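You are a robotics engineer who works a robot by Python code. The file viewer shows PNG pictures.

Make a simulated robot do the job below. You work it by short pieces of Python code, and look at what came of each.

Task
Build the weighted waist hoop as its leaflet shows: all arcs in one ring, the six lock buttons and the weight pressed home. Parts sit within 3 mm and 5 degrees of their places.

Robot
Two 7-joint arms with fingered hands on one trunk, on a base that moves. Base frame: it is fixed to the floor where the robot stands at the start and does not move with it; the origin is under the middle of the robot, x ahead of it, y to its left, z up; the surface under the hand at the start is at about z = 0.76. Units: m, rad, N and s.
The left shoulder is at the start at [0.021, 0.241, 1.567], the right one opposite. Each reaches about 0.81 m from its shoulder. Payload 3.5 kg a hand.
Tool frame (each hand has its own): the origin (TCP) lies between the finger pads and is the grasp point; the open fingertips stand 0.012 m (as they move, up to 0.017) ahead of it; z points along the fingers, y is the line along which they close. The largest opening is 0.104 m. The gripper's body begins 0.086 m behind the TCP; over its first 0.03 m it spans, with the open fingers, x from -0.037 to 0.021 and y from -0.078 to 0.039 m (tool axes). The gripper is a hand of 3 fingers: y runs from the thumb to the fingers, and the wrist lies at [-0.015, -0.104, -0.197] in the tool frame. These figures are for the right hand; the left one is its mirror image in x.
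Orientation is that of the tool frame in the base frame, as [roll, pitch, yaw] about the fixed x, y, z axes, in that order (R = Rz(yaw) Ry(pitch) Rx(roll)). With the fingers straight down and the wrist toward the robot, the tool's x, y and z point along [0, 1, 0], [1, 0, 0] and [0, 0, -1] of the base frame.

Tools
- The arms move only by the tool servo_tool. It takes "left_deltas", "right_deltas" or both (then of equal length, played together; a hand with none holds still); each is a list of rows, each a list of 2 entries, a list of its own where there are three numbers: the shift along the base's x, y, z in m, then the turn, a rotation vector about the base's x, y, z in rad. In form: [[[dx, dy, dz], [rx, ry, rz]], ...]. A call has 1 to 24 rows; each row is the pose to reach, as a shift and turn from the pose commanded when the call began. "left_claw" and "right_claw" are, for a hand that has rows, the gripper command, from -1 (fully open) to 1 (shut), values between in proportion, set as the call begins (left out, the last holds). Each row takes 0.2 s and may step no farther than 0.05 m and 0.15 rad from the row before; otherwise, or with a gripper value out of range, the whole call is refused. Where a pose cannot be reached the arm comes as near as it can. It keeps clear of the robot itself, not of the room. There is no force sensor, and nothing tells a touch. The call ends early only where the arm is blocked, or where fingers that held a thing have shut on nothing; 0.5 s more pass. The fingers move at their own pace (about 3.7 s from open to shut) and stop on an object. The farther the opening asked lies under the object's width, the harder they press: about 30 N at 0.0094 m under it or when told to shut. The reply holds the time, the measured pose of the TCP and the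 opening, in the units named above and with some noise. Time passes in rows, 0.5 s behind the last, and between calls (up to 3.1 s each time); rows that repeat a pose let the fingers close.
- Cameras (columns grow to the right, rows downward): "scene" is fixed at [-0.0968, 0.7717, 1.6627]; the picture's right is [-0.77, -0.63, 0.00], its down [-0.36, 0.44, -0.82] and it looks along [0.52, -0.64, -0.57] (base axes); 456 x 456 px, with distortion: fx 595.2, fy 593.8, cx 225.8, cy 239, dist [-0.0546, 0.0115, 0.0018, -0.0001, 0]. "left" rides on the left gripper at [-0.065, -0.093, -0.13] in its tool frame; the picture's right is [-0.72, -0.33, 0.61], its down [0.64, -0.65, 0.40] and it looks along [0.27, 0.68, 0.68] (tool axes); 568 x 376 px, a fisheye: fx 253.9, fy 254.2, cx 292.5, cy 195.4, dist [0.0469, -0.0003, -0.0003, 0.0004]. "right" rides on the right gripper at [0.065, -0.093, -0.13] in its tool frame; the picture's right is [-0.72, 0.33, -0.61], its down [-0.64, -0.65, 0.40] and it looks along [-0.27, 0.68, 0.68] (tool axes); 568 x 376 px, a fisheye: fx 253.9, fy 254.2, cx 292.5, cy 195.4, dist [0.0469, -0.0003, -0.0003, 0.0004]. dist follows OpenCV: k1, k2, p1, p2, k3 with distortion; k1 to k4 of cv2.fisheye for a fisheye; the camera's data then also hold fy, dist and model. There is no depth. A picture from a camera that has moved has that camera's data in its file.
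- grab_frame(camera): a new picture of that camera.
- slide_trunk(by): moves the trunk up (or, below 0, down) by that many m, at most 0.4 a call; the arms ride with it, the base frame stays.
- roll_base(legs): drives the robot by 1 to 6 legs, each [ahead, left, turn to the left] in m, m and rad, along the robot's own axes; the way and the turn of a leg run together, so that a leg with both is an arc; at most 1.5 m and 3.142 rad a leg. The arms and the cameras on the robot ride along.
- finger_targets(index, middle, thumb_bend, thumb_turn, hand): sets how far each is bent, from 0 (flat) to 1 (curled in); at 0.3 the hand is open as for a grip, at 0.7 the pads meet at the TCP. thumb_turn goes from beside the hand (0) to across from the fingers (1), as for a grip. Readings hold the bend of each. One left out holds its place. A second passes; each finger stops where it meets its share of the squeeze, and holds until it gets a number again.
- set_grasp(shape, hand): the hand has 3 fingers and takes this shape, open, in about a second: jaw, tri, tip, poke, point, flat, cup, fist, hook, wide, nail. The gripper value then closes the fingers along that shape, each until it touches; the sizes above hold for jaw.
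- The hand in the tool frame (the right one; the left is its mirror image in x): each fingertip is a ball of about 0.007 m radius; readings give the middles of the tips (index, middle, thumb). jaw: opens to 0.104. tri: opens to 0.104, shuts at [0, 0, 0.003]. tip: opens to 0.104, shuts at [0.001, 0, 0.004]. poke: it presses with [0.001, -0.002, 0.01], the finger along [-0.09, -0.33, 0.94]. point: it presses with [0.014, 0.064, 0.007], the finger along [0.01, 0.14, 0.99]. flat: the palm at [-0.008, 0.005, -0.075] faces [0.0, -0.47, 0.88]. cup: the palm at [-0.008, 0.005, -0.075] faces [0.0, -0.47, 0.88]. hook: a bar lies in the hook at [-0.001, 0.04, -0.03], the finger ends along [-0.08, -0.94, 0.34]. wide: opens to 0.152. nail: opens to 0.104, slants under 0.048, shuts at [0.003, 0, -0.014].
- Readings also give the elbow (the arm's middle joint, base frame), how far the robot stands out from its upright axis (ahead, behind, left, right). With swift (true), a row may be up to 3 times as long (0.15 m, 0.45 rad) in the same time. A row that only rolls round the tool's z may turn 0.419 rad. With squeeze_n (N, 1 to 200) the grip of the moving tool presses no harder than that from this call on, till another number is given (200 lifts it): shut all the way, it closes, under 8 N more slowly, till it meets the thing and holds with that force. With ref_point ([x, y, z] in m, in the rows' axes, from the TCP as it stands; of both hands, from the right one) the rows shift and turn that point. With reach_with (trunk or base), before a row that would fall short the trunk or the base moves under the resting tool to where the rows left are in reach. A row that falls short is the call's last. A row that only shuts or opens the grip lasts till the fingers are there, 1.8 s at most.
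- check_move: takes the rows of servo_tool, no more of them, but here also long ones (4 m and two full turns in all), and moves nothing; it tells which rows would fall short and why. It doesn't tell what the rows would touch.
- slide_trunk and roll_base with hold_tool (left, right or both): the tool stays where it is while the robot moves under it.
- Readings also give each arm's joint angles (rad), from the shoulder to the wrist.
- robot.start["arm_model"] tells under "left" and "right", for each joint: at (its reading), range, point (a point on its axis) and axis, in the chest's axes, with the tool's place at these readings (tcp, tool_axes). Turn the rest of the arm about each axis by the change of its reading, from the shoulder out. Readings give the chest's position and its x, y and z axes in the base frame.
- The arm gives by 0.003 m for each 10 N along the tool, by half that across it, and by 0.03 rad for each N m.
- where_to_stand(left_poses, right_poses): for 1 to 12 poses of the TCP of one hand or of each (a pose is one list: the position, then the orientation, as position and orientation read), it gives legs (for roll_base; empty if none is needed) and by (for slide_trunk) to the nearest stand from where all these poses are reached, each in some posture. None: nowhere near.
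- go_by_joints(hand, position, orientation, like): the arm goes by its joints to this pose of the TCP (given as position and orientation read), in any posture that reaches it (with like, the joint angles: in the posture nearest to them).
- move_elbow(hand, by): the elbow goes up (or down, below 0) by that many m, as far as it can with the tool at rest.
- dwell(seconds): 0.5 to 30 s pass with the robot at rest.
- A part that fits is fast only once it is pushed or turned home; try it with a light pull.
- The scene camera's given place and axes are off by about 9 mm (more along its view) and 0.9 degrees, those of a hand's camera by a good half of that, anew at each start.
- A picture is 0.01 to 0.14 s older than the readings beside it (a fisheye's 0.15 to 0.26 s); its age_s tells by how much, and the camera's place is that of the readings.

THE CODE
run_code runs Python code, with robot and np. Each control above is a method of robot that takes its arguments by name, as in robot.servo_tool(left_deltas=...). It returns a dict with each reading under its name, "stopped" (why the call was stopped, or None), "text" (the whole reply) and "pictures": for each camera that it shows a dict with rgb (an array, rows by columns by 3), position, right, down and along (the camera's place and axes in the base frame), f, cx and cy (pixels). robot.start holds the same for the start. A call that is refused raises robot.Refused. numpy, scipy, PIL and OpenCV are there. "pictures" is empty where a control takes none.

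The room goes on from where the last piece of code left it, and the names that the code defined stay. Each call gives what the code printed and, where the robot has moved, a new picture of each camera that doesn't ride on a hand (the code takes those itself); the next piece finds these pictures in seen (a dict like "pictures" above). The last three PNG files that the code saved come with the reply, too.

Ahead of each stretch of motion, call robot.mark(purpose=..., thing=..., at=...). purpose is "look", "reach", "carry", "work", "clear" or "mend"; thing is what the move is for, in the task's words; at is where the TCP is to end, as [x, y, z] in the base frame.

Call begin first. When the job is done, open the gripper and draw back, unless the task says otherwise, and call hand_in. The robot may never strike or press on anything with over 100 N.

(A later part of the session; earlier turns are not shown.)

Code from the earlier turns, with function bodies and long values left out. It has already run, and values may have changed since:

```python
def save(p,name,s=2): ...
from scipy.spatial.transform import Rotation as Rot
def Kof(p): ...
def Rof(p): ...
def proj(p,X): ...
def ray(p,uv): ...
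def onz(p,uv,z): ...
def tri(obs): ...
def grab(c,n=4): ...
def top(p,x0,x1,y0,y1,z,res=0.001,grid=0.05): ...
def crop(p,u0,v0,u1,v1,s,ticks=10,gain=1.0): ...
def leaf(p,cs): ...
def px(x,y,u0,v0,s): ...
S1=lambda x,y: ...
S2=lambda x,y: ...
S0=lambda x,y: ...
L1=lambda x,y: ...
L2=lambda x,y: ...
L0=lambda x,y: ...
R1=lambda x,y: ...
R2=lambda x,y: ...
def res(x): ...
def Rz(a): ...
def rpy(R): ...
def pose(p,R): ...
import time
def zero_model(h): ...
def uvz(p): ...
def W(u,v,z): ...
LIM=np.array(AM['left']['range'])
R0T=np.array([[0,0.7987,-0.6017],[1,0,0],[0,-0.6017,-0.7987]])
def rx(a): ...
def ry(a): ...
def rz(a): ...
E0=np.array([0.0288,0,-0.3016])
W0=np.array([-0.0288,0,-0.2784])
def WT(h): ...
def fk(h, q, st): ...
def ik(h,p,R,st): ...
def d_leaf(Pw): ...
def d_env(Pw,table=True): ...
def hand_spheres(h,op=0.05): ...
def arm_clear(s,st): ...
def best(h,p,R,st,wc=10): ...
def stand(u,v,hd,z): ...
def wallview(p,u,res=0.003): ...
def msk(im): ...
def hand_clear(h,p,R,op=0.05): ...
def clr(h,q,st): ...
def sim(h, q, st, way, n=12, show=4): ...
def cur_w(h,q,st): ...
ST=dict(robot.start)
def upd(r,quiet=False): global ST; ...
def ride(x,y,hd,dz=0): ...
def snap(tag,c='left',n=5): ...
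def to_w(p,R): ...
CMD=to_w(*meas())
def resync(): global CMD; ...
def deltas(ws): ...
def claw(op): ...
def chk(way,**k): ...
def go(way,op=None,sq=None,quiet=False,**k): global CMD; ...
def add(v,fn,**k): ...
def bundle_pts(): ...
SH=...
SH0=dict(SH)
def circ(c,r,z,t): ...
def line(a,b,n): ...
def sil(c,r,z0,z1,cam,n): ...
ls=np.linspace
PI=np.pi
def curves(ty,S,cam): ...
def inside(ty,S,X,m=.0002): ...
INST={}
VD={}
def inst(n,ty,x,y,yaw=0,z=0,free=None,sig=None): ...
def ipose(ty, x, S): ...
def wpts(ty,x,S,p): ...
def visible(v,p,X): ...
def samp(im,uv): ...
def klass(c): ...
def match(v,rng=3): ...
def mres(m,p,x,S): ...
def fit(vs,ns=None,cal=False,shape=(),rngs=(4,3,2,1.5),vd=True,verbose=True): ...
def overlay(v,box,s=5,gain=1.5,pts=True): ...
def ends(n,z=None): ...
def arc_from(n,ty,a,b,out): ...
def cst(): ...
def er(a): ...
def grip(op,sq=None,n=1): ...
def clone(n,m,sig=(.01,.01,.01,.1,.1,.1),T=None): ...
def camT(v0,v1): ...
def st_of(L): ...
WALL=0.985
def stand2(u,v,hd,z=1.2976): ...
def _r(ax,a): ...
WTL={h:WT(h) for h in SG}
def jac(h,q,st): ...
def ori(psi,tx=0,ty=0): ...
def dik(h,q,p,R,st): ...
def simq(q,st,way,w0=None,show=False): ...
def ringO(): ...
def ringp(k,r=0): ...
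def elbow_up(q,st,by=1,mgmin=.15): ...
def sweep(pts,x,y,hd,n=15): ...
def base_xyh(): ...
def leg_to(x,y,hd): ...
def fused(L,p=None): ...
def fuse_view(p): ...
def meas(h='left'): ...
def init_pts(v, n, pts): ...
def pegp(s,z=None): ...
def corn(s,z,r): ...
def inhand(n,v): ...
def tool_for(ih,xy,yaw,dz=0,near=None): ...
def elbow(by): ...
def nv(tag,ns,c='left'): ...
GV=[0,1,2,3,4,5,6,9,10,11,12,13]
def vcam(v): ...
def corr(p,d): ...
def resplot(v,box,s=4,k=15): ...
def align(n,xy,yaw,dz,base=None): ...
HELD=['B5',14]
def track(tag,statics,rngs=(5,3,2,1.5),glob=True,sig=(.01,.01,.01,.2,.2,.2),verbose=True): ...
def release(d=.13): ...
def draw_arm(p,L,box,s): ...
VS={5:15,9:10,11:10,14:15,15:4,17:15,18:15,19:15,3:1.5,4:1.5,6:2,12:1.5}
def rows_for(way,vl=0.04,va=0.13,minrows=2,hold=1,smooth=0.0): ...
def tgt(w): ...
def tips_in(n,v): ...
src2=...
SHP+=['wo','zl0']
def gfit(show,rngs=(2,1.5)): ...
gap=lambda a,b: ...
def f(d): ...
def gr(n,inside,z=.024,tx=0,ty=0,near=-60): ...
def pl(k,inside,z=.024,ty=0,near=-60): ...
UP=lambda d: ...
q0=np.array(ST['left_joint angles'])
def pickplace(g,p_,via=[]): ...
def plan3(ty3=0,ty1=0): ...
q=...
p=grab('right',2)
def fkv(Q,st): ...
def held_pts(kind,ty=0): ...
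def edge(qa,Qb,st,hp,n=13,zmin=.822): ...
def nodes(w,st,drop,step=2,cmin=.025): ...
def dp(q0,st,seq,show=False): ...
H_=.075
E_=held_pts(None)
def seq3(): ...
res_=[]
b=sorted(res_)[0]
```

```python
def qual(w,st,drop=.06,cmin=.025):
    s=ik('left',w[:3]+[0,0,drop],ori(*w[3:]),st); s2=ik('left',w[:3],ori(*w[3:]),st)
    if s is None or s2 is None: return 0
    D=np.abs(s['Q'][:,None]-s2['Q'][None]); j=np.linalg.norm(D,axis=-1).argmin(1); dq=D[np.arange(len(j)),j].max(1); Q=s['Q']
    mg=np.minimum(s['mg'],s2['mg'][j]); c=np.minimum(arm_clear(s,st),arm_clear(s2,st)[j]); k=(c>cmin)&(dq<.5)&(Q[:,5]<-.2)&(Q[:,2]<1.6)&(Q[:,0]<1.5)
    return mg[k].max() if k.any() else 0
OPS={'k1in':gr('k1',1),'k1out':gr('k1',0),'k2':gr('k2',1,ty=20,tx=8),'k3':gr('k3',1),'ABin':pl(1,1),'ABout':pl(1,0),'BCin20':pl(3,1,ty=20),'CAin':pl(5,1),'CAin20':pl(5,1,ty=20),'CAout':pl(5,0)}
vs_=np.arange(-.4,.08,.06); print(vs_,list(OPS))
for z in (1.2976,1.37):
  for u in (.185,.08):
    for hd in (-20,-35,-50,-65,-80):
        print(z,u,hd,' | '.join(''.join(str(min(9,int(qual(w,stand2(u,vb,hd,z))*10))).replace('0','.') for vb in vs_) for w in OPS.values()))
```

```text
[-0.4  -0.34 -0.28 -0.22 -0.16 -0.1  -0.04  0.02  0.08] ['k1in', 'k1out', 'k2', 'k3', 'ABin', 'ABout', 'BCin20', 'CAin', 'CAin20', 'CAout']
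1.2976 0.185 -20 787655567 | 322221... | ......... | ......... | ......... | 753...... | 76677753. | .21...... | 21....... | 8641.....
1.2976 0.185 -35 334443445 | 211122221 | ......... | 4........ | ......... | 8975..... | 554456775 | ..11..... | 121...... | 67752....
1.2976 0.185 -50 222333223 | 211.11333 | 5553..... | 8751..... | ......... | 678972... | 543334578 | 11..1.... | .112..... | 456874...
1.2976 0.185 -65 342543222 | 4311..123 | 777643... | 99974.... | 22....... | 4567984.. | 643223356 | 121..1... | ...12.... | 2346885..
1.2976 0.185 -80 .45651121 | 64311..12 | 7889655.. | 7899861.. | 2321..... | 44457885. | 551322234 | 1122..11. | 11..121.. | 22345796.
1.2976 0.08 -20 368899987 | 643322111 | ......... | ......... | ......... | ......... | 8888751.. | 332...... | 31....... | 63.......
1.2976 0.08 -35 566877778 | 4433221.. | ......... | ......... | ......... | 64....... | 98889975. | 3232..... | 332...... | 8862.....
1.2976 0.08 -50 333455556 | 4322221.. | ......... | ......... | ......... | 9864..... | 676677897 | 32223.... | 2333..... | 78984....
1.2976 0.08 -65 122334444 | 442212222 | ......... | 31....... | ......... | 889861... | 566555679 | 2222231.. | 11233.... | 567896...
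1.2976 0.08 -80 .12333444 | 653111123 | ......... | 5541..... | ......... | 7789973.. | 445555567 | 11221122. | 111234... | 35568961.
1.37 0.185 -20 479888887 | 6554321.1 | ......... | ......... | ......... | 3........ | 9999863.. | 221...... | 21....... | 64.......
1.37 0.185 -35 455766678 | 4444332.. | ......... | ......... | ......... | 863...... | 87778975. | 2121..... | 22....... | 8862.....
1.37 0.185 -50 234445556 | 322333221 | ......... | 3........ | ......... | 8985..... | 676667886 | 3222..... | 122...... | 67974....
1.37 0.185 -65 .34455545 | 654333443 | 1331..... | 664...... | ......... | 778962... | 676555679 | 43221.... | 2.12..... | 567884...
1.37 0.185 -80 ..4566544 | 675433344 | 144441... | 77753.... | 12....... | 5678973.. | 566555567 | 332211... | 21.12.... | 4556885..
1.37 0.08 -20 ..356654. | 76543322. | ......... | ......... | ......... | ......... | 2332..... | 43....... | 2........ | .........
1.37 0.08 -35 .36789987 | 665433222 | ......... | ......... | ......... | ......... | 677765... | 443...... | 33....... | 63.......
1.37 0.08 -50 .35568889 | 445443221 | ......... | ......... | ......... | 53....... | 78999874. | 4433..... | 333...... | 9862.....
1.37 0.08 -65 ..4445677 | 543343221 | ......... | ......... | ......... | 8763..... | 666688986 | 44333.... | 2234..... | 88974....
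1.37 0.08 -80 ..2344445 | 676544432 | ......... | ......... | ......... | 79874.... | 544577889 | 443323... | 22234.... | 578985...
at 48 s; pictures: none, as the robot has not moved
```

```python
def simf(q,st,way,w0=None,cut=0.05):
    w0=to_w(*fk('left',q,st)[:2]) if w0 is None else w0
    way=np.array([w0]+list(way),float); Qs=[q]
    for a,b in zip(way[:-1],way[1:]):
        n=int(np.ceil(max(np.linalg.norm(b[:3]-a[:3])/.035,np.linalg.norm(b[3:]-a[3:])/8,1)))
        for i in range(1,n+1):
            w=a+(b-a)*i/n; q=dik('left',q,w[:3],ori(*w[3:]),st); Qs.append(q)
            if min(np.minimum(q-LIM[:,0],LIM[:,1]-q).min(),q[3]-.3)<cut: return q,-1,0,0,b
    Qs=np.array(Qs); p,R,S,E,Wp=fkv(Qs,st); Fo=E[:,None]+(Wp-E)[:,None]*ls(0,1,9)[:,None]; rf=np.array([.065,.055,.05,.045,.045,.045,.045,.045,.05])
    c=min((d_env(Fo)-rf).min(),(np.linalg.norm(Fo[...,:2]-st[:2],axis=-1)-rf-.12).min())
    return q,min(np.minimum(Qs-LIM[:,0],LIM[:,1]-Qs).min(),Qs[:,3].min()-.3),c,np.abs(np.diff(Qs,axis=0)).max(),way[-1]
import itertools
def PP():
    return {'3':pickplace(gr('k3',1),pl(5,1),[(.55,-.44,.86,5,0,0)]),
    '2':[(*W(.8,-.3,.87),-8,8,20)]+pickplace(gr('k2',1,ty=20,tx=8),pl(3,1,ty=20),[(*W(.8,-.3,.87),-40,0,20)]),
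    '1':[(.5,-.2,.86,20,0,0)]+pickplace(gr('k1',0),pl(1,0),[(.5,-.25,.865,0,0,0)]),
    'n':[(.5,-.2,.86,-230,0,0)]+pickplace(gr('k1',0,near=-300),pl(1,0),[(.5,-.25,.865,-200,0,0)])}
WP=PP(); t0=time.time(); out=[]
for hd in (-65,-80):
  for vb in (-.16,-.22,-.28,-.34):
    for z in (1.34,1.37):
      s2=stand2(.195,vb,hd,z)
      for by in (-.09,-.06,-.03,.001,.04):
        qi=elbow_up(q0,s2,by); o=[]
        for k in WP:
            r=simf(qi,s2,WP[k]); o.append('%s %5.2f %5.3f'%(k,r[1],r[2]))
        print(hd,vb,z,by,qi[:3].round(1),' | '.join(o))
print(time.time()-t0)
```

```text
1.34 -0.09 [ 0.2  0.4 -0.8] 3 -1.00 0.000 | 2  0.23 -0.013 | 1  0.07 0.044 | n  0.16 0.054
-65 -0.16 1.34 -0.06 [ 0.4  0.6 -1.1] 3 -1.00 0.000 | 2  0.18 -0.009 | 1 -1.00 0.000 | n -1.00 0.000
-65 -0.16 1.34 -0.03 [ 0.6  0.6 -1.3] 3 -1.00 0.000 | 2  0.16 -0.003 | 1 -1.00 0.000 | n -1.00 0.000
-65 -0.16 1.34 0.001 [ 0.8  0.7 -1.6] 3 -1.00 0.000 | 2  0.19 0.005 | 1 -1.00 0.000 | n -1.00 0.000
-65 -0.16 1.34 0.04 [ 1.1  0.6 -1.9] 3  0.09 0.107 | 2  0.24 0.012 | 1 -1.00 0.000 | n -1.00 0.000
-65 -0.16 1.37 -0.09 [ 0.2  0.4 -0.8] 3 -1.00 0.000 | 2 -1.00 0.000 | 1  0.13 0.045 | n -1.00 0.000
-65 -0.16 1.37 -0.06 [ 0.4  0.6 -1.1] 3 -1.00 0.000 | 2 -1.00 0.000 | 1 -1.00 0.000 | n -1.00 0.000
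-65 -0.16 1.37 -0.03 [ 0.6  0.6 -1.3] 3 -1.00 0.000 | 2 -1.00 0.000 | 1 -1.00 0.000 | n -1.00 0.000
-65 -0.16 1.37 0.001 [ 0.8  0.7 -1.6] 3 -1.00 0.000 | 2 -1.00 0.000 | 1 -1.00 0.000 | n -1.00 0.000
-65 -0.16 1.37 0.04 [ 1.1  0.6 -1.9] 3 -1.00 0.000 | 2 -1.00 0.000 | 1 -1.00 0.000 | n -1.00 0.000
-65 -0.22 1.34 -0.09 [ 0.2  0.4 -0.8] 3 -1.00 0.000 | 2  0.23 -0.010 | 1 -1.00 0.000 | n -1.00 0.000
-65 -0.22 1.34 -0.06 [ 0.4  0.6 -1.1] 3 -1.00 0.000 | 2  0.18 -0.004 | 1 -1.00 0.000 | n -1.00 0.000
-65 -0.22 1.34 -0.03 [ 0.6  0.6 -1.3] 3 -1.00 0.000 | 2  0.16 0.004 | 1 -1.00 0.000 | n -1.00 0.000
-65 -0.22 1.34 0.001 [ 0.8  0.7 -1.6] 3 -1.00 0.000 | 2  0.19 0.014 | 1 -1.00 0.000 | n -1.00 0.000
-65 -0.22 1.34 0.04 [ 1.1  0.6 -1.9] 3 -1.00 0.000 | 2  0.24 0.022 | 1 -1.00 0.000 | n -1.00 0.000
-65 -0.22 1.37 -0.09 [ 0.2  0.4 -0.8] 3  0.09 0.029 | 2  0.23 0.006 | 1 -1.00 0.000 | n -1.00 0.000
-65 -0.22 1.37 -0.06 [ 0.4  0.6 -1.1] 3 -1.00 0.000 | 2  0.18 0.008 | 1 -1.00 0.000 | n -1.00 0.000
-65 -0.22 1.37 -0.03 [ 0.6  0.6 -1.3] 3 -1.00 0.000 | 2  0.16 0.013 | 1 -1.00 0.000 | n -1.00 0.000
-65 -0.22 1.37 0.001 [ 0.8  0.7 -1.6] 3 -1.00 0.000 | 2  0.19 0.020 | 1 -1.00 0.000 | n -1.00 0.000
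-65 -0.22 1.37 0.04 [ 1.1  0.6 -1.9] 3  0.06 0.083 | 2  0.24 0.025 | 1 -1.00 0.000 | n -1.00 0.000
-65 -0.28 1.34 -0.09 [ 0.2  0.4 -0.8] 3 -1.00 0.000 | 2 -1.00 0.000 | 1 -1.00 0.000 | n -1.00 0.000
-65 -0.28 1.34 -0.06 [ 0.4  0.6 -1.1] 3 -1.00 0.000 | 2  0.18 0.006 | 1 -1.00 0.000 | n -1.00 0.000
-65 -0.28 1.34 -0.03 [ 0.6  0.6 -1.3] 3 -1.00 0.000 | 2  0.16 0.015 | 1 -1.00 0.000 | n -1.00 0.000
-65 -0.28 1.34 0.001 [ 0.8  0.7 -1.6] 3 -1.00 0.000 | 2  0.19 0.025 | 1 -1.00 0.000 | n -1.00 0.000
-65 -0.28 1.34 0.04 [ 1.1  0.6 -1.9] 3 -1.00 0.000 | 2  0.24 0.033 | 1 -1.00 0.000 | n -1.00 0.000
-65 -0.28 1.37 -0.09 [ 0.2  0.4 -0.8] 3  0.08 0.021 | 2  0.11 0.012 | 1 -1.00 0.000 | n -1.00 0.000
-65 -0.28 1.37 -0.06 [ 0.4  0.6 -1.1] 3 -1.00 0.000 | 2  0.18 0.016 | 1 -1.00 0.000 | n -1.00 0.000
-65 -0.28 1.37 -0.03 [ 0.6  0.6 -1.3] 3 -1.00 0.000 | 2  0.16 0.022 | 1 -1.00 0.000 | n -1.00 0.000
-65 -0.28 1.37 0.001 [ 0.8  0.7 -1.6] 3 -1.00 0.000 | 2  0.19 0.030 | 1 -1.00 0.000 | n -1.00 0.000
-65 -0.28 1.37 0.04 [ 1.1  0.6 -1.9] 3 -1.00 0.000 | 2  0.24 0.036 | 1 -1.00 0.000 | n -1.00 0.000
-65 -0.34 1.34 -0.09 [ 0.2  0.4 -0.8] 3 -1.00 0.000 | 2 -1.00 0.000 | 1 -1.00 0.000 | n -1.00 0.000
-65 -0.34 1.34 -0.06 [ 0.4  0.6 -1.1] 3 -1.00 0.000 | 2  0.18 0.020 | 1 -1.00 0.000 | n -1.00 0.000
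-65 -0.34 1.34 -0.03 [ 0.6  0.6 -1.3] 3 -1.00 0.000 | 2  0.16 0.029 | 1 -1.00 0.000 | n -1.00 0.000
-65 -0.34 1.34 0.001 [ 0.8  0.7 -1.6] 3 -1.00 0.000 | 2  0.19 0.037 | 1 -1.00 0.000 | n -1.00 0.000
-65 -0.34 1.34 0.04 [ 1.1  0.6 -1.9] 3 -1.00 0.000 | 2  0.16 0.042 | 1 -1.00 0.000 | n -1.00 0.000
-65 -0.34 1.37 -0.09 [ 0.2  0.4 -0.8] 3  0.12 0.009 | 2 -1.00 0.000 | 1 -1.00 0.000 | n -1.00 0.000
-65 -0.34 1.37 -0.06 [ 0.4  0.6 -1.1] 3 -1.00 0.000 | 2  0.18 0.028 | 1 -1.00 0.000 | n -1.00 0.000
-65 -0.34 1.37 -0.03 [ 0.6  0.6 -1.3] 3 -1.00 0.000 | 2  0.16 0.034 | 1 -1.00 0.000 | n -1.00 0.000
-65 -0.34 1.37 0.001 [ 0.8  0.7 -1.6] 3 -1.00 0.000 | 2  0.19 0.039 | 1 -1.00 0.000 | n -1.00 0.000
-65 -0.34 1.37 0.04 [ 1.1  0.6 -1.9] 3 -1.00 0.000 | 2  0.18 0.044 | 1 -1.00 0.000 | n -1.00 0.000
-80 -0.16 1.34 -0.09 [ 0.2  0.4 -0.8] 3 -1.00 0.000 | 2  0.10 -0.011 | 1 -1.00 0.000 | n -1.00 0.000
-80 -0.16 1.34 -0.06 [ 0.4  0.6 -1.1] 3 -1.00 0.000 | 2  0.18 0.006 | 1 -1.00 0.000 | n -1.00 0.000
-80 -0.16 1.34 -0.03 [ 0.6  0.6 -1.3] 3 -1.00 0.000 | 2  0.16 0.018 | 1 -1.00 0.000 | n -1.00 0.000
-80 -0.16 1.34 0.001 [ 0.8  0.7 -1.6] 3 -1.00 0.000 | 2  0.19 0.028 | 1 -1.00 0.000 | n -1.00 0.000
-80 -0.16 1.34 0.04 [ 1.1  0.6 -1.9] 3 -1.00 0.000 | 2  0.24 0.035 | 1 -1.00 0.000 | n -1.00 0.000
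-80 -0.16 1.37 -0.09 [ 0.2  0.4 -0.8] 3 -1.00 0.000 | 2  0.23 -0.000 | 1 -1.00 0.000 | n -1.00 0.000
-80 -0.16 1.37 -0.06 [ 0.4  0.6 -1.1] 3 -1.00 0.000 | 2  0.18 0.010 | 1 -1.00 0.000 | n -1.00 0.000
-80 -0.16 1.37 -0.03 [ 0.6  0.6 -1.3] 3 -1.00 0.000 | 2  0.16 0.019 | 1 -1.00 0.000 | n -1.00 0.000
-80 -0.16 1.37 0.001 [ 0.8  0.7 -1.6] 3  0.08 0.108 | 2  0.19 0.029 | 1 -1.00 0.000 | n -1.00 0.000
-80 -0.16 1.37 0.04 [ 1.1  0.6 -1.9] 3 -1.00 0.000 | 2  0.24 0.035 | 1 -1.00 0.000 | n -1.00 0.000
-80 -0.22 1.34 -0.09 [ 0.2  0.4 -0.8] 3 -1.00 0.000 | 2 -1.00 0.000 | 1 -1.00 0.000 | n -1.00 0.000
-80 -0.22 1.34 -0.06 [ 0.4  0.6 -1.1] 3 -1.00 0.000 | 2  0.17 0.021 | 1 -1.00 0.000 | n -1.00 0.000
-80 -0.22 1.34 -0.03 [ 0.6  0.6 -1.3] 3 -1.00 0.000 | 2  0.16 0.033 | 1 -1.00 0.000 | n -1.00 0.000
-80 -0.22 1.34 0.001 [ 0.8  0.7 -1.6] 3 -1.00 0.000 | 2  0.19 0.039 | 1 -1.00 0.000 | n -1.00 0.000
-80 -0.22 1.34 0.04 [ 1.1  0.6 -1.9] 3 -1.00 0.000 | 2  0.20 0.044 | 1 -1.00 0.000 | n -1.00 0.000
-80 -0.22 1.37 -0.09 [ 0.2  0.4 -0.8] 3 -1.00 0.000 | 2 -1.00 0.000 | 1 -1.00 0.000 | n -1.00 0.000
-80 -0.22 1.37 -0.06 [ 0.4  0.6 -1.1] 3 -1.00 0.000 | 2  0.18 0.022 | 1 -1.00 0.000 | n -1.00 0.000
-80 -0.22 1.37 -0.03 [ 0.6  0.6 -1.3] 3 -1.00 0.000 | 2  0.16 0.033 | 1 -1.00 0.000 | n -1.00 0.000
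-80 -0.22 1.37 0.001 [ 0.8  0.7 -1.6] 3 -1.00 0.000 | 2  0.19 0.039 | 1 -1.00 0.000 | n -1.00 0.000
-80 -0.22 1.37 0.04 [ 1.1  0.6 -1.9] 3 -1.00 0.000 | 2  0.22 0.044 | 1 -1.00 0.000 | n -1.00 0.000
-80 -0.28 1.34 -0.09 [ 0.2  0.4 -0.8] 3 -1.00 0.000 | 2 -1.00 0.000 | 1 -1.00 0.000 | n -1.00 0.000
-80 -0.28 1.34 -0.06 [ 0.4  0.6 -1.1] 3 -1.00 0.000 | 2  0.17 0.037 | 1 -1.00 0.000 | n -1.00 0.000
-80 -0.28 1.34 -0.03 [ 0.6  0.6 -1.3] 3 -1.00 0.000 | 2  0.16 0.044 | 1 -1.00 0.000 | n -1.00 0.000
-80 -0.28 1.34 0.001 [ 0.8  0.7 -1.6] 3 -1.00 0.000 | 2  0.19 0.049 | 1 -1.00 0.000 | n -1.00 0.000
-80 -0.28 1.34 0.04 [ 1.1  0.6 -1.9] 3 -1.00 0.000 | 2  0.05 0.053 | 1 -1.00 0.000 | n -1.00 0.000
-80 -0.28 1.37 -0.09 [ 0.2  0.4 -0.8] 3 -1.00 0.000 | 2 -1.00 0.000 | 1 -1.00 0.000 | n -1.00 0.000
-80 -0.28 1.37 -0.06 [ 0.4  0.6 -1.1] 3 -1.00 0.000 | 2  0.18 0.036 | 1 -1.00 0.000 | n -1.00 0.000
-80 -0.28 1.37 -0.03 [ 0.6  0.6 -1.3] 3 -1.00 0.000 | 2  0.16 0.043 | 1 -1.00 0.000 | n -1.00 0.000
-80 -0.28 1.37 0.001 [ 0.8  0.7 -1.6] 3 -1.00 0.000 | 2  0.19 0.049 | 1 -1.00 0.000 | n -1.00 0.000
-80 -0.28 1.37 0.04 [ 1.1  0.6 -1.9] 3 -1.00 0.000 | 2  0.12 0.054 | 1 -1.00 0.000 | n -1.00 0.000
-80 -0.34 1.34 -0.09 [ 0.2  0.4 -0.8] 3 -1.00 0.000 | 2 -1.00 0.000 | 1 -1.00 0.000 | n -1.00 0.000
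-80 -0.34 1.34 -0.06 [ 0.4  0.6 -1.1] 3 -1.00 0.000 | 2  0.17 0.048 | 1 -1.00 0.000 | n -1.00 0.000
-80 -0.34 1.34 -0.03 [ 0.6  0.6 -1.3] 3 -1.00 0.000 | 2  0.16 0.054 | 1 -1.00 0.000 | n -1.00 0.000
-80 -0.34 1.34 0.001 [ 0.8  0.7 -1.6] 3 -1.00 0.000 | 2  0.19 0.059 | 1 -1.00 0.000 | n -1.00 0.000
-80 -0.34 1.34 0.04 [ 1.1  0.6 -1.9] 3 -1.00 0.000 | 2 -1.00 0.000 | 1 -1.00 0.000 | n -1.00 0.000
-80 -0.34 1.37 -0.09 [ 0.2  0.4 -0.8] 3  0.08 0.012 | 2 -1.00 0.000 | 1 -1.00 0.000 | n -1.00 0.000
-80 -0.34 1.37 -0.06 [ 0.4  0.6 -1.1] 3 -1.00 0.000 | 2  0.17 0.047 | 1 -1.00 0.000 | n -1.00 0.000
-80 -0.34 1.37 -0.03 [ 0.6  0.6 -1.3] 3 -1.00 0.000 | 2  0.16 0.053 | 1 -1.00 0.000 | n -1.00 0.000
-80 -0.34 1.37 0.001 [ 0.8  0.7 -1.6] 3 -1.00 0.000 | 2  0.19 0.058 | 1 -1.00 0.000 | n -1.00 0.000
-80 -0.34 1.37 0.04 [ 1.1  0.6 -1.9] 3 -1.00 0.000 | 2 -1.00 0.000 | 1 -1.00 0.000 | n -1.00 0.000
3.2209768295288086
at 48 s; pictures: none, as the robot has not moved
```

```python
rng=np.random.default_rng(0); st=cst(); out=[]
g1=gr('k1',0,near=-300); p5=pl(5,0,near=-160)
for i in range(1500):
    v1=np.array([rng.uniform(.38,.52),rng.uniform(-.4,-.15),rng.uniform(.835,.87),rng.uniform(-240,-130),0,0])
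    r=simf(q0,st,[v1,g1+UP(.05),g1,g1+UP(.06),p5+UP(.055),p5],cut=.1)
    if r[1]>0: out.append((min(r[1],.2)*5+min(r[2],.04)*20-r[3]-np.linalg.norm(v1[:3]-CMD[:3])*2-np.linalg.norm(v1[:2]-g1[:2])*2,v1,r))
out.sort(key=lambda o:-o[0]); print(len(out))
for o in out[:4]: print(o[1].round(3),np.round(o[2][1:4],3),o[2][0].round(2))
if out:
    v1=out[0][1]; qe=simq(q0,st,[v1,g1+UP(.05),g1,g1+UP(.06),p5+UP(.055),p5,p5+UP(.06)],show=True)[0]
    out2=[]; g3=gr('k3',1); p1=pl(1,1,near=-200)
    for i in range(1500):
        hd=rng.choice([-80,-90,-70]); vb=rng.uniform(-.37,-.25); s2=stand2(.195,vb,hd)
        v2=np.array([rng.uniform(.55,.8),rng.uniform(-.6,-.42),.86,rng.uniform(-160,-60),0,0]); v3=np.array([rng.uniform(.55,.8),rng.uniform(-.6,-.4),.86,rng.uniform(-160,-40),0,0])
        w0=to_w(*fk('left',qe,s2)[:2]); w0[3]-=360*(w0[3]>90)
        r=simf(qe,s2,pickplace(g3,p1,[v2])+[v3]+WP['2'],w0=w0,cut=.08)
        if r[1]>0: out2.append((min(r[1],.25)*5+min(r[2],.04)*20-r[3],hd,vb,v2,v3,r))
    out2.sort(key=lambda o:-o[0]); print(len(out2))
    for o in out2[:4]: print(o[1],round(o[2],3),o[3].round(2),o[4].round(2),np.round(o[5][1:4],3))
```

```text
0
at 48 s; pictures: none, as the robot has not moved
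```

```python
print(dp(q0,st,[(g1+UP(.05),.05,E_),(p5+UP(.06),.06,held_pts('out'))],True)[0])
for via in [(.45,-.3,.85,-170,0,0),(.42,-.35,.85,-200,0,0),(.45,-.22,.85,-220,0,0)]:
    print(dp(q0,st,[(via,0,E_),(g1+UP(.05),.05,E_),((.45,-.25,.86,-230,0,0),0,held_pts('out')),(p5+UP(.06),.06,held_pts('out'))],True)[0])
out=[]; g1p=gr('k1',0)
for hd in (-40,-30,-20,-10,0,10):
  for u in (0,.05,.1):
    for vb in (-.4,-.3,-.2,-.1,0):
        s1=stand2(u,vb,hd); r=simf(q0,s1,[g1p+UP(.05),g1p,g1p+UP(.075)])
        if r[1]>0: out.append((round(r[1],2),hd,u,vb,round(r[2],3),r[0].round(2)))
for o in sorted(out,key=lambda o:-o[0])[:8]: print(o)
```

```text
[   0.49   -0.04    0.84 -301.89    0.      0.  ] [ 0.58  0.95 -1.66  2.29  0.91 -1.81 -2.36] cl,z,L,tilt [ 0.038  0.809  0.306 61.352] 1.6
[   0.41   -0.46    0.85 -163.18    0.      0.  ] [ 0.59 -0.15  0.23  1.14  0.4  -1.64 -1.55] cl,z,L,tilt [ 0.049  0.795  0.534 39.591] 1.8
36.003284226820405
[   0.45   -0.3     0.85 -170.      0.      0.  ] [ 1.6   0.82 -2.45  1.8  -0.7   0.28  1.62] cl,z,L,tilt [ 0.074  0.838  0.283 19.127] 2.6
[   0.49   -0.04    0.84 -301.89    0.      0.  ] [ 1.11  0.8  -2.27  2.29 -2.07  1.48  1.  ] cl,z,L,tilt [0.045 0.817 0.29  6.129] 1.4
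[   0.45   -0.25    0.86 -230.      0.      0.  ] [ 1.53  0.69 -2.27  1.71 -0.99  0.95  1.13] cl,z,L,tilt [0.048 0.803 0.216 5.75 ] 0.8
[   0.41   -0.46    0.85 -163.18    0.      0.  ] [ 1.11  0.54 -1.54  1.14 -1.26  0.79  1.99] cl,z,L,tilt [0.089 0.822 0.216 5.94 ] 1.2
30.341106209748368
[   0.42   -0.35    0.85 -200.      0.      0.  ] [ 1.47  0.57 -2.21  1.41 -0.71  0.8   1.3 ] cl,z,L,tilt [ 0.074  0.834  0.36  21.672] 0.3
[   0.49   -0.04    0.84 -301.89    0.      0.  ] [ 1.11  0.8  -2.27  2.29 -2.07  1.48  1.  ] cl,z,L,tilt [0.049 0.801 0.325 8.311] 1.4
[   0.45   -0.25    0.86 -230.      0.      0.  ] [ 1.53  0.69 -2.27  1.71 -0.99  0.95  1.13] cl,z,L,tilt [0.048 0.803 0.216 5.75 ] 0.8
[   0.41   -0.46    0.85 -163.18    0.      0.  ] [ 1.11  0.54 -1.54  1.14 -1.26  0.79  1.99] cl,z,L,tilt [0.089 0.822 0.216 5.94 ] 1.2
36.782287206894814
[   0.45   -0.22    0.85 -220.      0.      0.  ] [ 1.37  0.86 -2.11  1.83 -1.19  0.91  1.34] cl,z,L,tilt [ 0.074  0.838  0.479 28.859] 0.0
[   0.49   -0.04    0.84 -301.89    0.      0.  ] [ 1.11  0.8  -2.27  2.29 -2.07  1.48  1.  ] cl,z,L,tilt [0.049 0.817 0.186 3.314] 1.4
[   0.45   -0.25    0.86 -230.      0.      0.  ] [ 1.53  0.69 -2.27  1.71 -0.99  0.95  1.13] cl,z,L,tilt [0.048 0.803 0.216 5.75 ] 0.8
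[   0.41   -0.46    0.85 -163.18    0.      0.  ] [ 1.11  0.54 -1.54  1.14 -1.26  0.79  1.99] cl,z,L,tilt [0.089 0.822 0.216 5.94 ] 1.2
28.150298468453745
(np.float64(0.18), -40, 0, -0.4, np.float64(0.104), array([ 0.54,  1.66, -1.49,  1.85,  0.61, -1.04,  2.55]))
(np.float64(0.18), -40, 0, -0.3, np.float64(0.104), array([ 0.57,  1.49, -1.35,  1.98,  0.63, -1.37,  2.59]))
(np.float64(0.18), -40, 0.05, -0.4, np.float64(0.104), array([ 0.46,  1.71, -1.55,  2.  ,  0.49, -1.05,  2.73]))
(np.float64(0.18), -30, 0, -0.4, np.float64(0.104), array([ 0.68,  1.46, -1.39,  1.78,  0.62, -1.21,  2.31]))
(np.float64(0.18), -30, 0, -0.3, np.float64(0.104), array([ 0.7 ,  1.26, -1.3 ,  1.87,  0.59, -1.51,  2.38]))
(np.float64(0.18), -30, 0, -0.2, np.float64(0.104), array([ 0.72,  0.98, -1.23,  1.85,  0.55, -1.78,  2.42]))
(np.float64(0.18), -30, 0.05, -0.4, np.float64(0.104), array([ 0.61,  1.54, -1.44,  1.95,  0.54, -1.22,  2.46]))
(np.float64(0.18), -30, 0.05, -0.3, np.float64(0.104), array([ 0.62,  1.32, -1.33,  2.04,  0.54, -1.55,  2.52]))
at 48 s; pictures: none, as the robot has not moved
```

```python
def near_ik(w,st,ql):
    s=ik('left',np.array(w[:3],float),ori(*w[3:]),st); return s['Q'][np.linalg.norm(s['Q']-ql,axis=1).argmin()]
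def jpath(qa,qb,st,hp):
    print('edge cl,z,L,tilt',edge(qa,qb[None],st,hp,n=25)[1].round(3)); p,R,S,E,Wp=fkv(qa+(qb-qa)*ls(0,1,7)[:,None],st); print(np.array([to_w(a,b) for a,b in zip(p,R)]).round(2))
wk=g1+UP(.065); Qn,cn=nodes(wk,st,.065,step=1)
for qb in Qn[Qn[:,5]>0]:
    r=simf(qb,st,[g1,g1+UP(.07),(.45,-.25,.865,-230,0,0),p5+UP(.065),p5],w0=wk); print(qb.round(2),edge(q0,qb[None],st,E_,n=25)[1].round(3),np.round(r[1:4],3),r[0].round(2))
jpath(q0,near_ik(wk,st,[1.11,.8,-2.27,2.29,-2.07,1.48,1.]),st,E_)
```

```text
[ 0.49  0.96 -1.53  2.34 -2.24  1.89  0.77] [[-0.122  0.832  0.828 45.978]] [0.107 0.053 0.166] [ 0.76  0.3  -0.84  0.87 -1.77  1.05  1.79]
[ 0.6   0.96 -1.66  2.34 -2.21  1.84  0.81] [[-0.123  0.833  0.824 44.619]] [0.152 0.054 0.166] [ 0.8   0.34 -0.98  0.87 -1.65  1.    1.8 ]
[ 0.71  0.95 -1.77  2.34 -2.17  1.78  0.85] [[-0.124  0.834  0.82  43.351]] [0.152 0.056 0.166] [ 0.85  0.36 -1.11  0.87 -1.54  0.94  1.8 ]
[ 0.81  0.94 -1.89  2.34 -2.15  1.73  0.89] [[-0.125  0.835  0.818 42.184]] [0.152 0.06  0.166] [ 0.9   0.38 -1.23  0.87 -1.43  0.89  1.8 ]
[ 0.91  0.91 -2.    2.34 -2.12  1.67  0.92] [[-0.126  0.836  0.817 41.129]] [0.152 0.064 0.166] [ 0.94  0.39 -1.34  0.87 -1.33  0.85  1.78]
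[ 0.99  0.89 -2.1   2.34 -2.09  1.61  0.96] [[-0.127  0.837  0.817 40.19 ]] [0.152 0.07  0.166] [ 0.98  0.4  -1.45  0.87 -1.23  0.81  1.77]
[ 1.08  0.85 -2.19  2.34 -2.07  1.56  0.99] [[-0.129  0.837  0.818 39.368]] [0.152 0.076 0.166] [ 1.02  0.4  -1.54  0.87 -1.14  0.77  1.75]
[ 1.15  0.81 -2.28  2.34 -2.05  1.5   1.02] [[-0.131  0.838  0.821 38.661]] [0.152 0.079 0.166] [ 1.05  0.4  -1.62  0.87 -1.06  0.74  1.73]
[ 1.21  0.77 -2.36  2.34 -2.03  1.44  1.05] [[-0.133  0.838  0.824 38.063]] [0.152 0.079 0.166] [ 1.08  0.4  -1.7   0.87 -0.98  0.72  1.7 ]
[ 1.27  0.73 -2.43  2.34 -2.01  1.38  1.08] [[-0.135  0.838  0.829 37.566]] [0.134 0.079 0.166] [ 1.11  0.4  -1.77  0.87 -0.9   0.69  1.68]
edge cl,z,L,tilt [[-0.131  0.838  0.821 38.661]]
[[   0.44   -0.32    0.86  -40.58   -1.76   -0.13]
 [   0.34   -0.37    0.89  -79.16  -13.05  -17.11]
 [   0.24   -0.33    0.94 -125.51  -31.89  -13.88]
 [   0.19   -0.21    0.96 -168.6   -38.43    4.62]
 [   0.23   -0.08    0.92  146.2   -27.11   20.94]
 [   0.35   -0.02    0.87   97.58   -7.25   19.19]
 [   0.49   -0.04    0.85   58.11   -0.     -0.  ]]
at 48 s; pictures: none, as the robot has not moved
```

```python
out=[]
for x in (.44,.48):
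  for y in (-.32,-.26,-.2):
    for ps in (-160,-180,-200,-220):
        w=np.array([x,y,.86,ps,0,0]); Qn,cn=nodes(w,st,0,step=1); k=(Qn[:,5]>.25)&(Qn[:,2]<0)&(Qn[:,0]<2) if len(Qn) else []
        if not np.any(k): continue
        c,inf=edge(q0,Qn[k],st,E_,n=25)
        for qb,ci,ii in zip(Qn[k],c,inf):
            if ci>12: continue
            r=simf(qb,st,[g1+UP(.05),g1,g1+UP(.06),(.45,-.25,.855,-230,0,0),p5+UP(.065),p5],w0=w)
            if r[1]>0: out.append((ci-min(r[1],.25)*10,w,qb,ii,r))
out.sort(key=lambda o:o[0])
for o in out[:4]: print(round(o[0],1),o[1],o[2].round(2),o[3].round(3),np.round(o[4][1:4],3))
wv,qv=out[0][1:3]; jpath(q0,qv,st,E_); simq(qv,st,[g1+UP(.05),g1,g1+UP(.06),(.45,-.25,.855,-230,0,0),p5+UP(.065),p5],w0=wv.copy(),show=True);
```

```text
3.2 [   0.48   -0.32    0.86 -160.      0.      0.  ] [ 1.26  1.04 -1.92  1.78 -1.28  0.49  2.11] [ 0.074  0.847  0.384 35.327] [0.187 0.079 0.181]
3.3 [   0.48   -0.26    0.86 -180.      0.      0.  ] [ 1.22  1.1  -1.9   1.85 -1.22  0.67  1.76] [ 0.074  0.847  0.401 31.597] [0.187 0.079 0.166]
3.4 [   0.48   -0.32    0.86 -180.      0.      0.  ] [ 1.22  0.96 -1.81  1.63 -1.12  0.77  1.69] [ 0.074  0.847  0.393 31.559] [0.187 0.079 0.166]
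3.4 [   0.48   -0.32    0.86 -160.      0.      0.  ] [ 1.16  1.05 -1.78  1.78 -1.34  0.54  2.14] [ 0.074  0.847  0.401 37.503] [0.187 0.079 0.181]
edge cl,z,L,tilt [[ 0.074  0.847  0.384 35.327]]
[[   0.44   -0.32    0.86  -40.58   -1.76   -0.13]
 [   0.43   -0.4     0.88  -55.88  -10.34  -15.59]
 [   0.4    -0.44    0.91  -78.48  -22.28  -21.89]
 [   0.38   -0.45    0.94 -102.78  -30.8   -18.23]
 [   0.37   -0.42    0.93 -124.38  -29.8    -9.28]
 [   0.4    -0.37    0.9  -143.53  -18.67   -1.57]
 [   0.48   -0.32    0.86 -160.      0.     -0.  ]]
[   0.49   -0.04    0.84 -301.89    0.      0.  ] [ 1.17  0.76 -2.35  2.29 -2.05  1.42  1.03] mg 0.22 arm 0.089 hand 0.070 dq 0.16 [ 0.68 -0.06  1.17]
[   0.49   -0.04    0.79 -301.89    0.      0.  ] [ 1.07  0.69 -2.35  2.1  -2.09  1.34  0.98] mg 0.22 arm 0.089 hand 0.093 dq 0.16 [ 0.66 -0.07  1.15]
[   0.49   -0.04    0.85 -301.89    0.      0.  ] [ 1.19  0.77 -2.34  2.33 -2.04  1.44  1.04] mg 0.19 arm 0.093 hand 0.103 dq 0.16 [ 0.68 -0.06  1.18]
[   0.45   -0.25    0.86 -230.      0.      0.  ] [ 1.25  0.79 -1.88  1.7  -1.25  1.16  1.24] mg 0.23 arm 0.111 hand 0.114 dq 0.16 [ 0.69 -0.07  1.2 ]
[   0.41   -0.46    0.85 -163.18    0.      0.  ] [ 1.23  0.54 -1.76  1.16 -1.07  0.7   1.94] mg 0.71 arm 0.122 hand 0.123 dq 0.16 [ 0.64 -0.13  1.18]
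[   0.41   -0.46    0.79 -163.18    0.      0.  ] [ 1.07  0.4  -1.68  0.87 -1.    0.72  1.71] mg 0.57 arm 0.125 hand 0.203 dq 0.16 [ 0.6  -0.14  1.14]
at 48 s; pictures: none, as the robot has not moved
```

```python
def gj(w,like):
    global CMD
    w=np.array(w,float); r=upd(robot.go_by_joints(hand='left',position=[float(a) for a in w[:3]],orientation=[float(a) for a in rpy(ori(*w[3:]))],like=[float(a) for a in like])); CMD=w.copy()
    p,R=meas(); print(' err',((p-w[:3])*1e3).round(1),np.degrees(Rot.from_matrix(R@ori(*w[3:]).T).as_rotvec()).round(2))
    if r['stopped']: raise RuntimeError(r['text'])
def qn(): return np.array(ST['left_joint angles'])
robot.mark(purpose='reach',thing='pink arc at the front',at=[float(a) for a in g1[:3]])
gj(out[1][1],out[1][2])
v=nv('viaK1',['C','b1','A']); GV.append(v); VS[v]=3
fit([v],ns=[],rngs=(5,3),verbose=False); gfit(['A','B','C']); print(gap('A','B'),gap('B','C'),gap('C','A'),VD[v]*1e3)
save(overlay(v,(0,0,568,376),1.6),'a.png',1)
simq(qn(),cst(),[g1+UP(.05),g1],w0=CMD.copy(),show=True); chk([g1+UP(.05)]);
```

```text
stopped None t 51.3 pos [0.4799, -0.2592, 0.8607] rpy [-3.141, -0.003, -1.569] w 0.0621
 q [1.215, 1.1, -1.888, 1.857, -1.227, 0.667, 1.765] E [0.7189, -0.0917, 1.222] chest [0.2002, -0.0173, 1.2974] hd -79.8
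 err [-0.2  0.7  0.5] [-0.23 -0.02  0.15]
view 27 viaK1 left
calL [-1.3 -3.   9.2 -8.7 -3.9  3.9  1. ] ZT 0.7620
  A [ 0.5184 -0.5615  0.    ] [   0.      0.   -103.18] sd [0.39 0.3  0.01] [0.01 0.01 0.06]
  B [ 0.6963 -0.3709  0.    ] [ 0.    0.   16.36] sd [0.36 0.3  0.01] [0.01 0.01 0.07]
  C [ 0.4438 -0.3114  0.    ] [  0.     0.   135.09] sd [0.29 0.3  0.01] [0.01 0.01 0.08]
0.1504635506599814 0.1484216347476266 0.15279723363804065 [-0.2229  0.8777  0.227  -0.8938 -0.9095 -0.5743]
[   0.49   -0.04    0.84 -301.89    0.      0.  ] [ 1.17  0.76 -2.34  2.29 -2.05  1.43  1.03] mg 0.23 arm 0.091 hand 0.074 dq 0.11 [ 0.68 -0.06  1.17]
[   0.49   -0.04    0.79 -301.89    0.      0.  ] [ 1.07  0.69 -2.34  2.1  -2.08  1.34  0.97] mg 0.22 arm 0.089 hand 0.093 dq 0.11 [ 0.66 -0.06  1.15]
20 every row is in reach
left fingertips at the last pose, as now bent (base frame): [[0.516, -0.018, 0.832], [0.502, -0.009, 0.832], [0.467, -0.077, 0.833]]
at 51 s; pictures: scene, a.png
```

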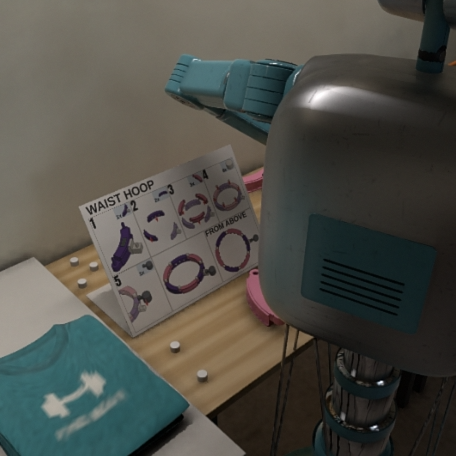

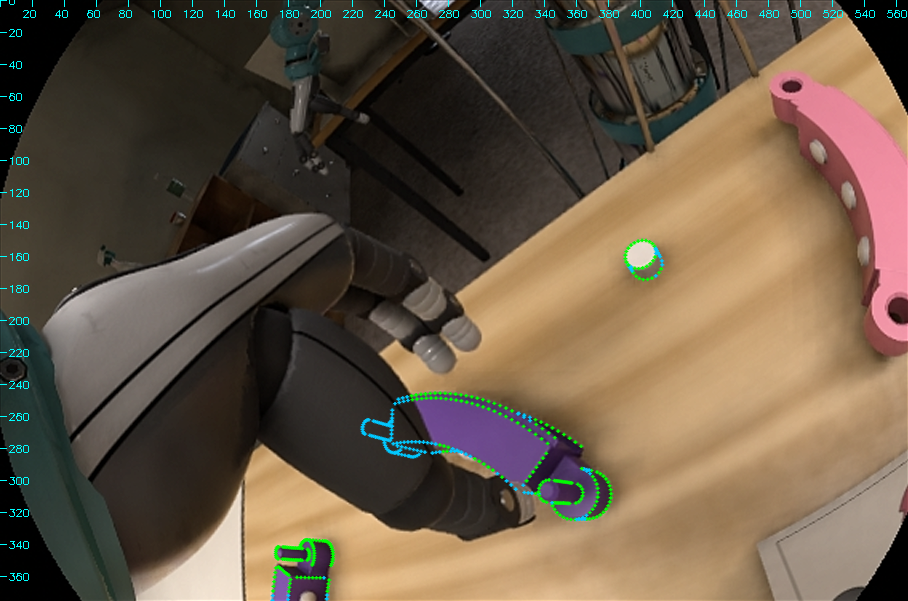

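```python
def gr(n,inside,z=.025,tx=0,ty=0,near=-60):
    x=INST[n]['x']; a=np.degrees(x[5])+(180 if inside else 0); a+=360*np.round((near-a)/360); return np.array([*(x[:2]-.001*er(a+90)),SH['ZT']+z,a,tx,ty])
g1=gr('k1',0,near=-300)
go([g1+UP(.055),g1+UP(.02),g1],op=.06,vl=.025,va=.14,smooth=.7,hold=0)
grip(0,20)
v=nv('gripK1',['K1']); clone('k1','K1',sig=(.01,.01,.01,.3,.3,.3)); HELD[:]=['K1',v]
fit([v],ns=['K1'],rngs=(8,5,3,1.5)); print(tips_in('K1',v))
robot.mark(purpose='carry',thing='pink arc onto the pegs at the near gap',at=[float(a) for a in p5[:3]])
way=[g1+UP(.06),(.45,-.25,.855,-230,0,0),p5+UP(.065)]
simq(qn(),cst(),way,w0=CMD.copy(),show=True)
save(overlay(v,(190,140,470,376),3),'a.png',1)
```

```text
stopped None t 55.8 pos [0.4952, -0.0427, 0.7888] rpy [-3.141, -0.002, 2.585] w 0.0598
 q [0.946, 0.782, -2.175, 2.117, -2.143, 1.461, 0.906] E [0.6638, -0.1247, 1.1351] chest [0.2011, -0.0187, 1.2965] hd -79.8
 err mm [ 0.6 -0.   1.4] deg [-0.06  0.11 -0.14] rows 20
stopped None t 58.0 pos [0.495, -0.043, 0.7893] rpy [-3.139, -0.002, 2.585] w 0.0267
 q [0.946, 0.784, -2.175, 2.119, -2.143, 1.461, 0.908] E [0.6638, -0.1247, 1.1351] chest [0.2011, -0.0187, 1.2965] hd -79.9
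 tips [[-0.0062, 0.019, 0.0034], [0.0112, 0.0194, 0.0046], [-0.0014, -0.0228, 0.0027]] [0.61, 0.61, 0.58, 1.0]
view 28 gripK1 left
n 141 mad px 0.335
  K1 [ 0.4942 -0.0411  0.0002] [ 0.78 -0.73 58.  ] sd [0.44 0.52 0.47] [0.35 0.2  0.13]
[[ 18.1353  -8.3203  22.8637]
 [ 18.5346   9.0851  21.7317]
 [-23.7997  -3.5609  24.4797]]
[   0.49   -0.04    0.85 -301.89    0.      0.  ] [ 1.04  0.86 -2.16  2.33 -2.08  1.58  0.97] mg 0.18 arm 0.076 hand 0.103 dq 0.07 [ 0.69 -0.03  1.16]
[   0.45   -0.25    0.86 -230.      0.      0.  ] [ 1.11  0.81 -1.68  1.7  -1.34  1.26  1.28] mg 0.23 arm 0.090 hand 0.114 dq 0.10 [ 0.69 -0.06  1.18]
[   0.41   -0.46    0.85 -163.18    0.      0.  ] [ 1.13  0.54 -1.55  1.17 -1.26  0.79  2.01] mg 0.78 arm 0.103 hand 0.123 dq 0.10 [ 0.64 -0.12  1.16]
at 58 s; pictures: scene, a.png
```

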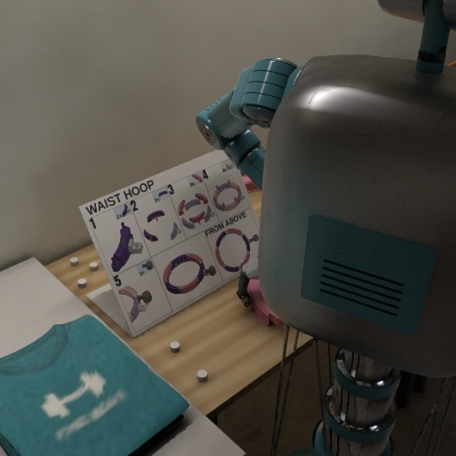

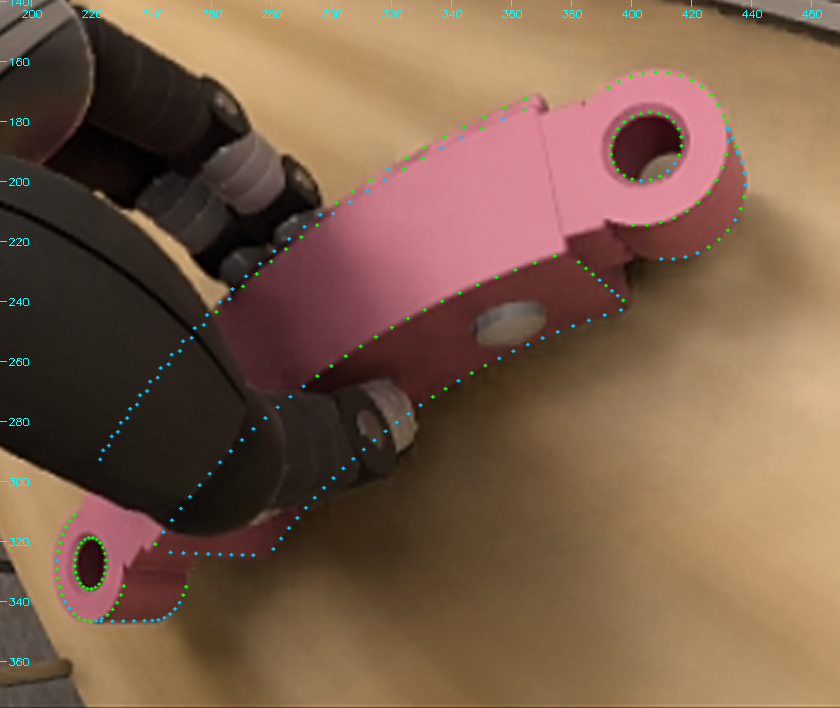

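```python
src2=src2.replace("if ty=='pink': A(circ(c,S['rh'],H,ls(0,2*PI,24,endpoint=False)))","if ty=='pink': A(circ(c,S['rh'],H-S['hc'],ls(0,2*PI,24,endpoint=False))); A(circ(c,S['rh']+S['hc'],H,ls(0,2*PI,24,endpoint=False)),2)").replace("(d>S['rh']+m))","(d>S['rh']+m+np.maximum(0,z-H+S['hc'])))").replace("(b>g*.9)&~pur","(b>g*.8)&~pur")
SH['hc']=SH0['hc']=.0015; SH['rh']=.0058; SHP.append('hc')
exec(src2[src2.index('def curves'):src2.index('INST={}')]); exec(src2[src2.index('def klass'):src2.index('def match')])
p5=pl(5,0,z=.027,near=-160)
go([g1+UP(.06),(.45,-.25,.857,-230,0,0),p5+UP(.066),p5+UP(.05)],vl=.03,va=.13,smooth=1)
n,v=track('hoverK1',['A','C'],rngs=(10,7,5,3,2,1.5))
save(overlay(v,(190,140,470,376),4),'a.png',1)
```

```text
stopped None t 64.1 pos [0.409, -0.4583, 0.8389] rpy [-3.14, -0.001, -1.277] w 0.0255
 q [1.087, 0.52, -1.517, 1.122, -1.279, 0.798, 1.977] E [0.6059, -0.2063, 1.1527] chest [0.2011, -0.0187, 1.297] hd -79.8
 err mm [-0.5  0.7 -0.7] deg [ 0.04 -0.1  -0.02] rows 25
view 29 hoverK1 left
n 380 mad px 0.202
  K1_29 [ 0.4086 -0.4614  0.051 ] [  -0.84    2.14 -163.97] sd [0.13 0.16 0.24] [0.19 0.16 0.09]
 inhand [0.0021 0.0007 0.026 ] [-2.34  0.19  0.87] VD [-1.  -0.   0.2 -0.6 -1.1 -1.2]
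at 64 s; pictures: scene, a.png
```

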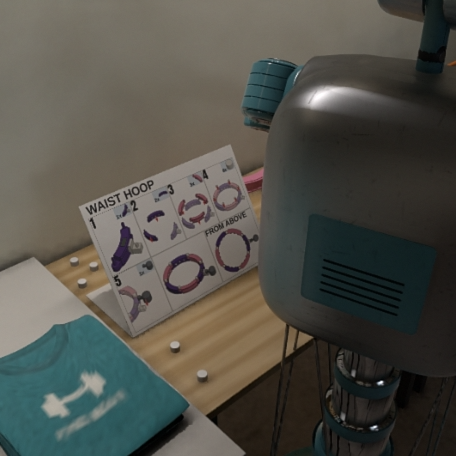

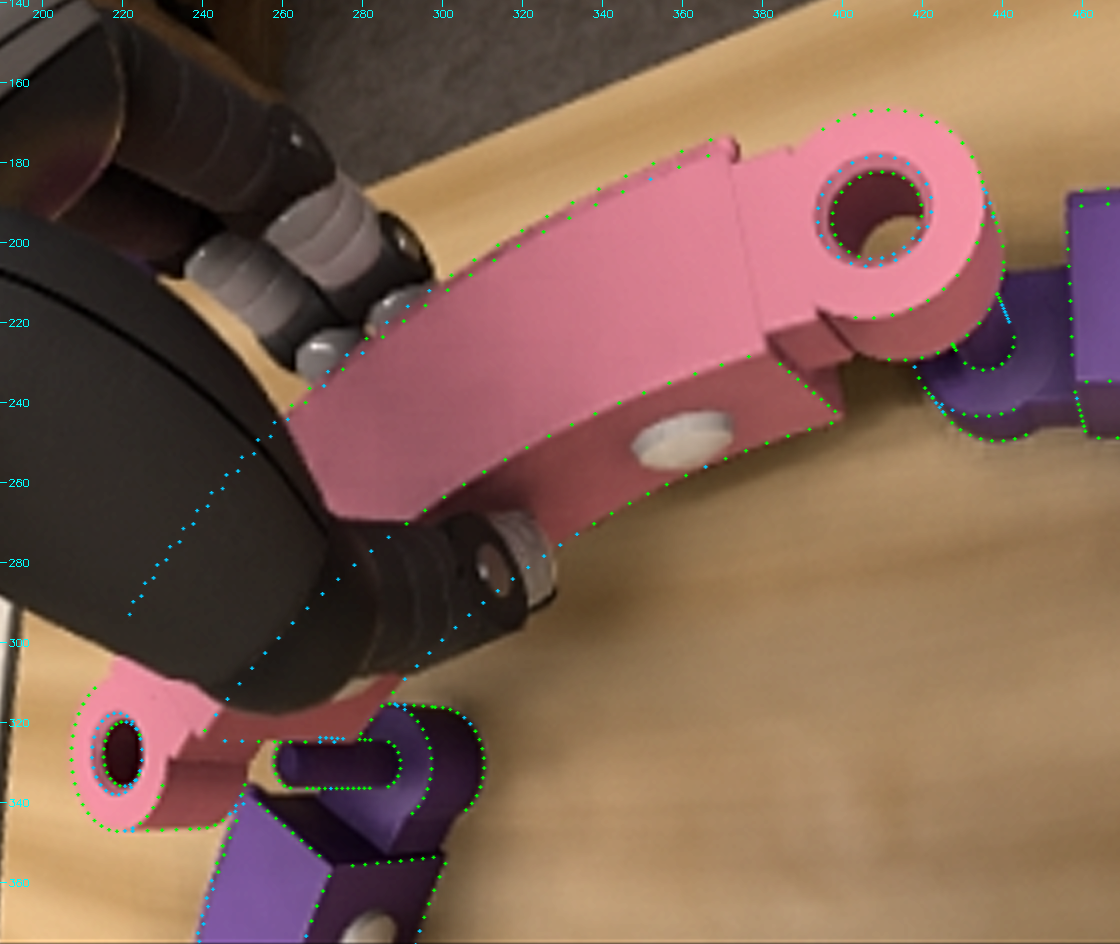

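```python
gfit(['A','C',n]); print({s:round(float(SH[s])*1e3,2) for s in SHP})
def seat(a,b):
    p,q=ends(a)[1],ends(b)[0]; d=q-p; yaw=np.degrees(np.arctan2(d[1],d[0]))-90; return (p+q)[:2]/2+.15*(1-np.cos(PI/6))*er(yaw),yaw
def holes(n,a,b):
    e=ends(n,SH['hl2']); xy,yaw=seat(a,b); d=(e-np.array([ends(a)[1],ends(b)[0]]))@rz(np.radians(yaw))*1e3; print(' hole-peg (rad,tan,z) mm',a,d[0].round(1),b,d[1].round(1)); return d
holes(n,'C','A')
w=align(n,*seat('C','A'),.033); print(w-CMD)
go([w],vl=.01,va=.03)
n,v=track('lowK1',['A','C']); holes(n,'C','A');
```

```text
calL [-1.5 -2.9  9.3 -9.  -4.1  4.   0.7] ZT 0.7621
  A [ 0.5185 -0.5611  0.    ] [   0.      0.   -103.21] sd [0.29 0.23 0.01] [0.01 0.01 0.06]
  C [ 0.4441 -0.3112  0.    ] [  0.     0.   135.04] sd [0.22 0.21 0.01] [0.01 0.01 0.07]
  K1_29 [ 0.4086 -0.4611  0.0504] [  -0.71    2.13 -164.01] sd [0.27 0.26 0.28] [0.18 0.16 0.1 ]
{'wi': 14.66, 'a': 61.36, 'H': 39.46, 'wl': 18.84, 'zl': 36.38, 'rg': 13.78, 'hl': 19.94, 'rp': 5.37, 'zp': 49.52, 'rh': 6.02, 'rb': 10.02, 'hb': 14.33, 'ZT': 762.14, 'hl2': 20.1, 'wo': 14.71, 'zl0': 2.7, 'hc': 0.98}
 hole-peg (rad,tan,z) mm C [-1.1  5.4 20.1] A [ 1.6  2.7 20.3]
[-0.0011  0.0035 -0.0174  1.0433  2.2469 -0.0601]
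stopped None t 65.4 pos [0.407, -0.4553, 0.8207] rpy [-3.101, -0.001, -1.26] w 0.0248
 q [1.079, 0.49, -1.546, 1.091, -1.314, 0.771, 2.014] E [0.599, -0.2079, 1.1474] chest [0.2011, -0.0187, 1.297] hd -79.8
 err mm [-1.1 -0.7 -0.1] deg [-0.09  0.01 -0.05] rows 5
view 30 lowK1 left
n 320 mad px 0.198
  K1_30 [ 0.409  -0.4578  0.0336] [  -0.18   -0.11 -162.07] sd [0.13 0.15 0.24] [0.18 0.16 0.09]
 inhand [0.0022 0.0009 0.026 ] [-2.2   0.24 -0.03] VD [ 0.2  0.3 -1.  -1.1  0.2 -1.2]
 hole-peg (rad,tan,z) mm C [0.8 1.5 4. ] A [-1.5 -1.1  4.5]
at 65 s; pictures: scene
```

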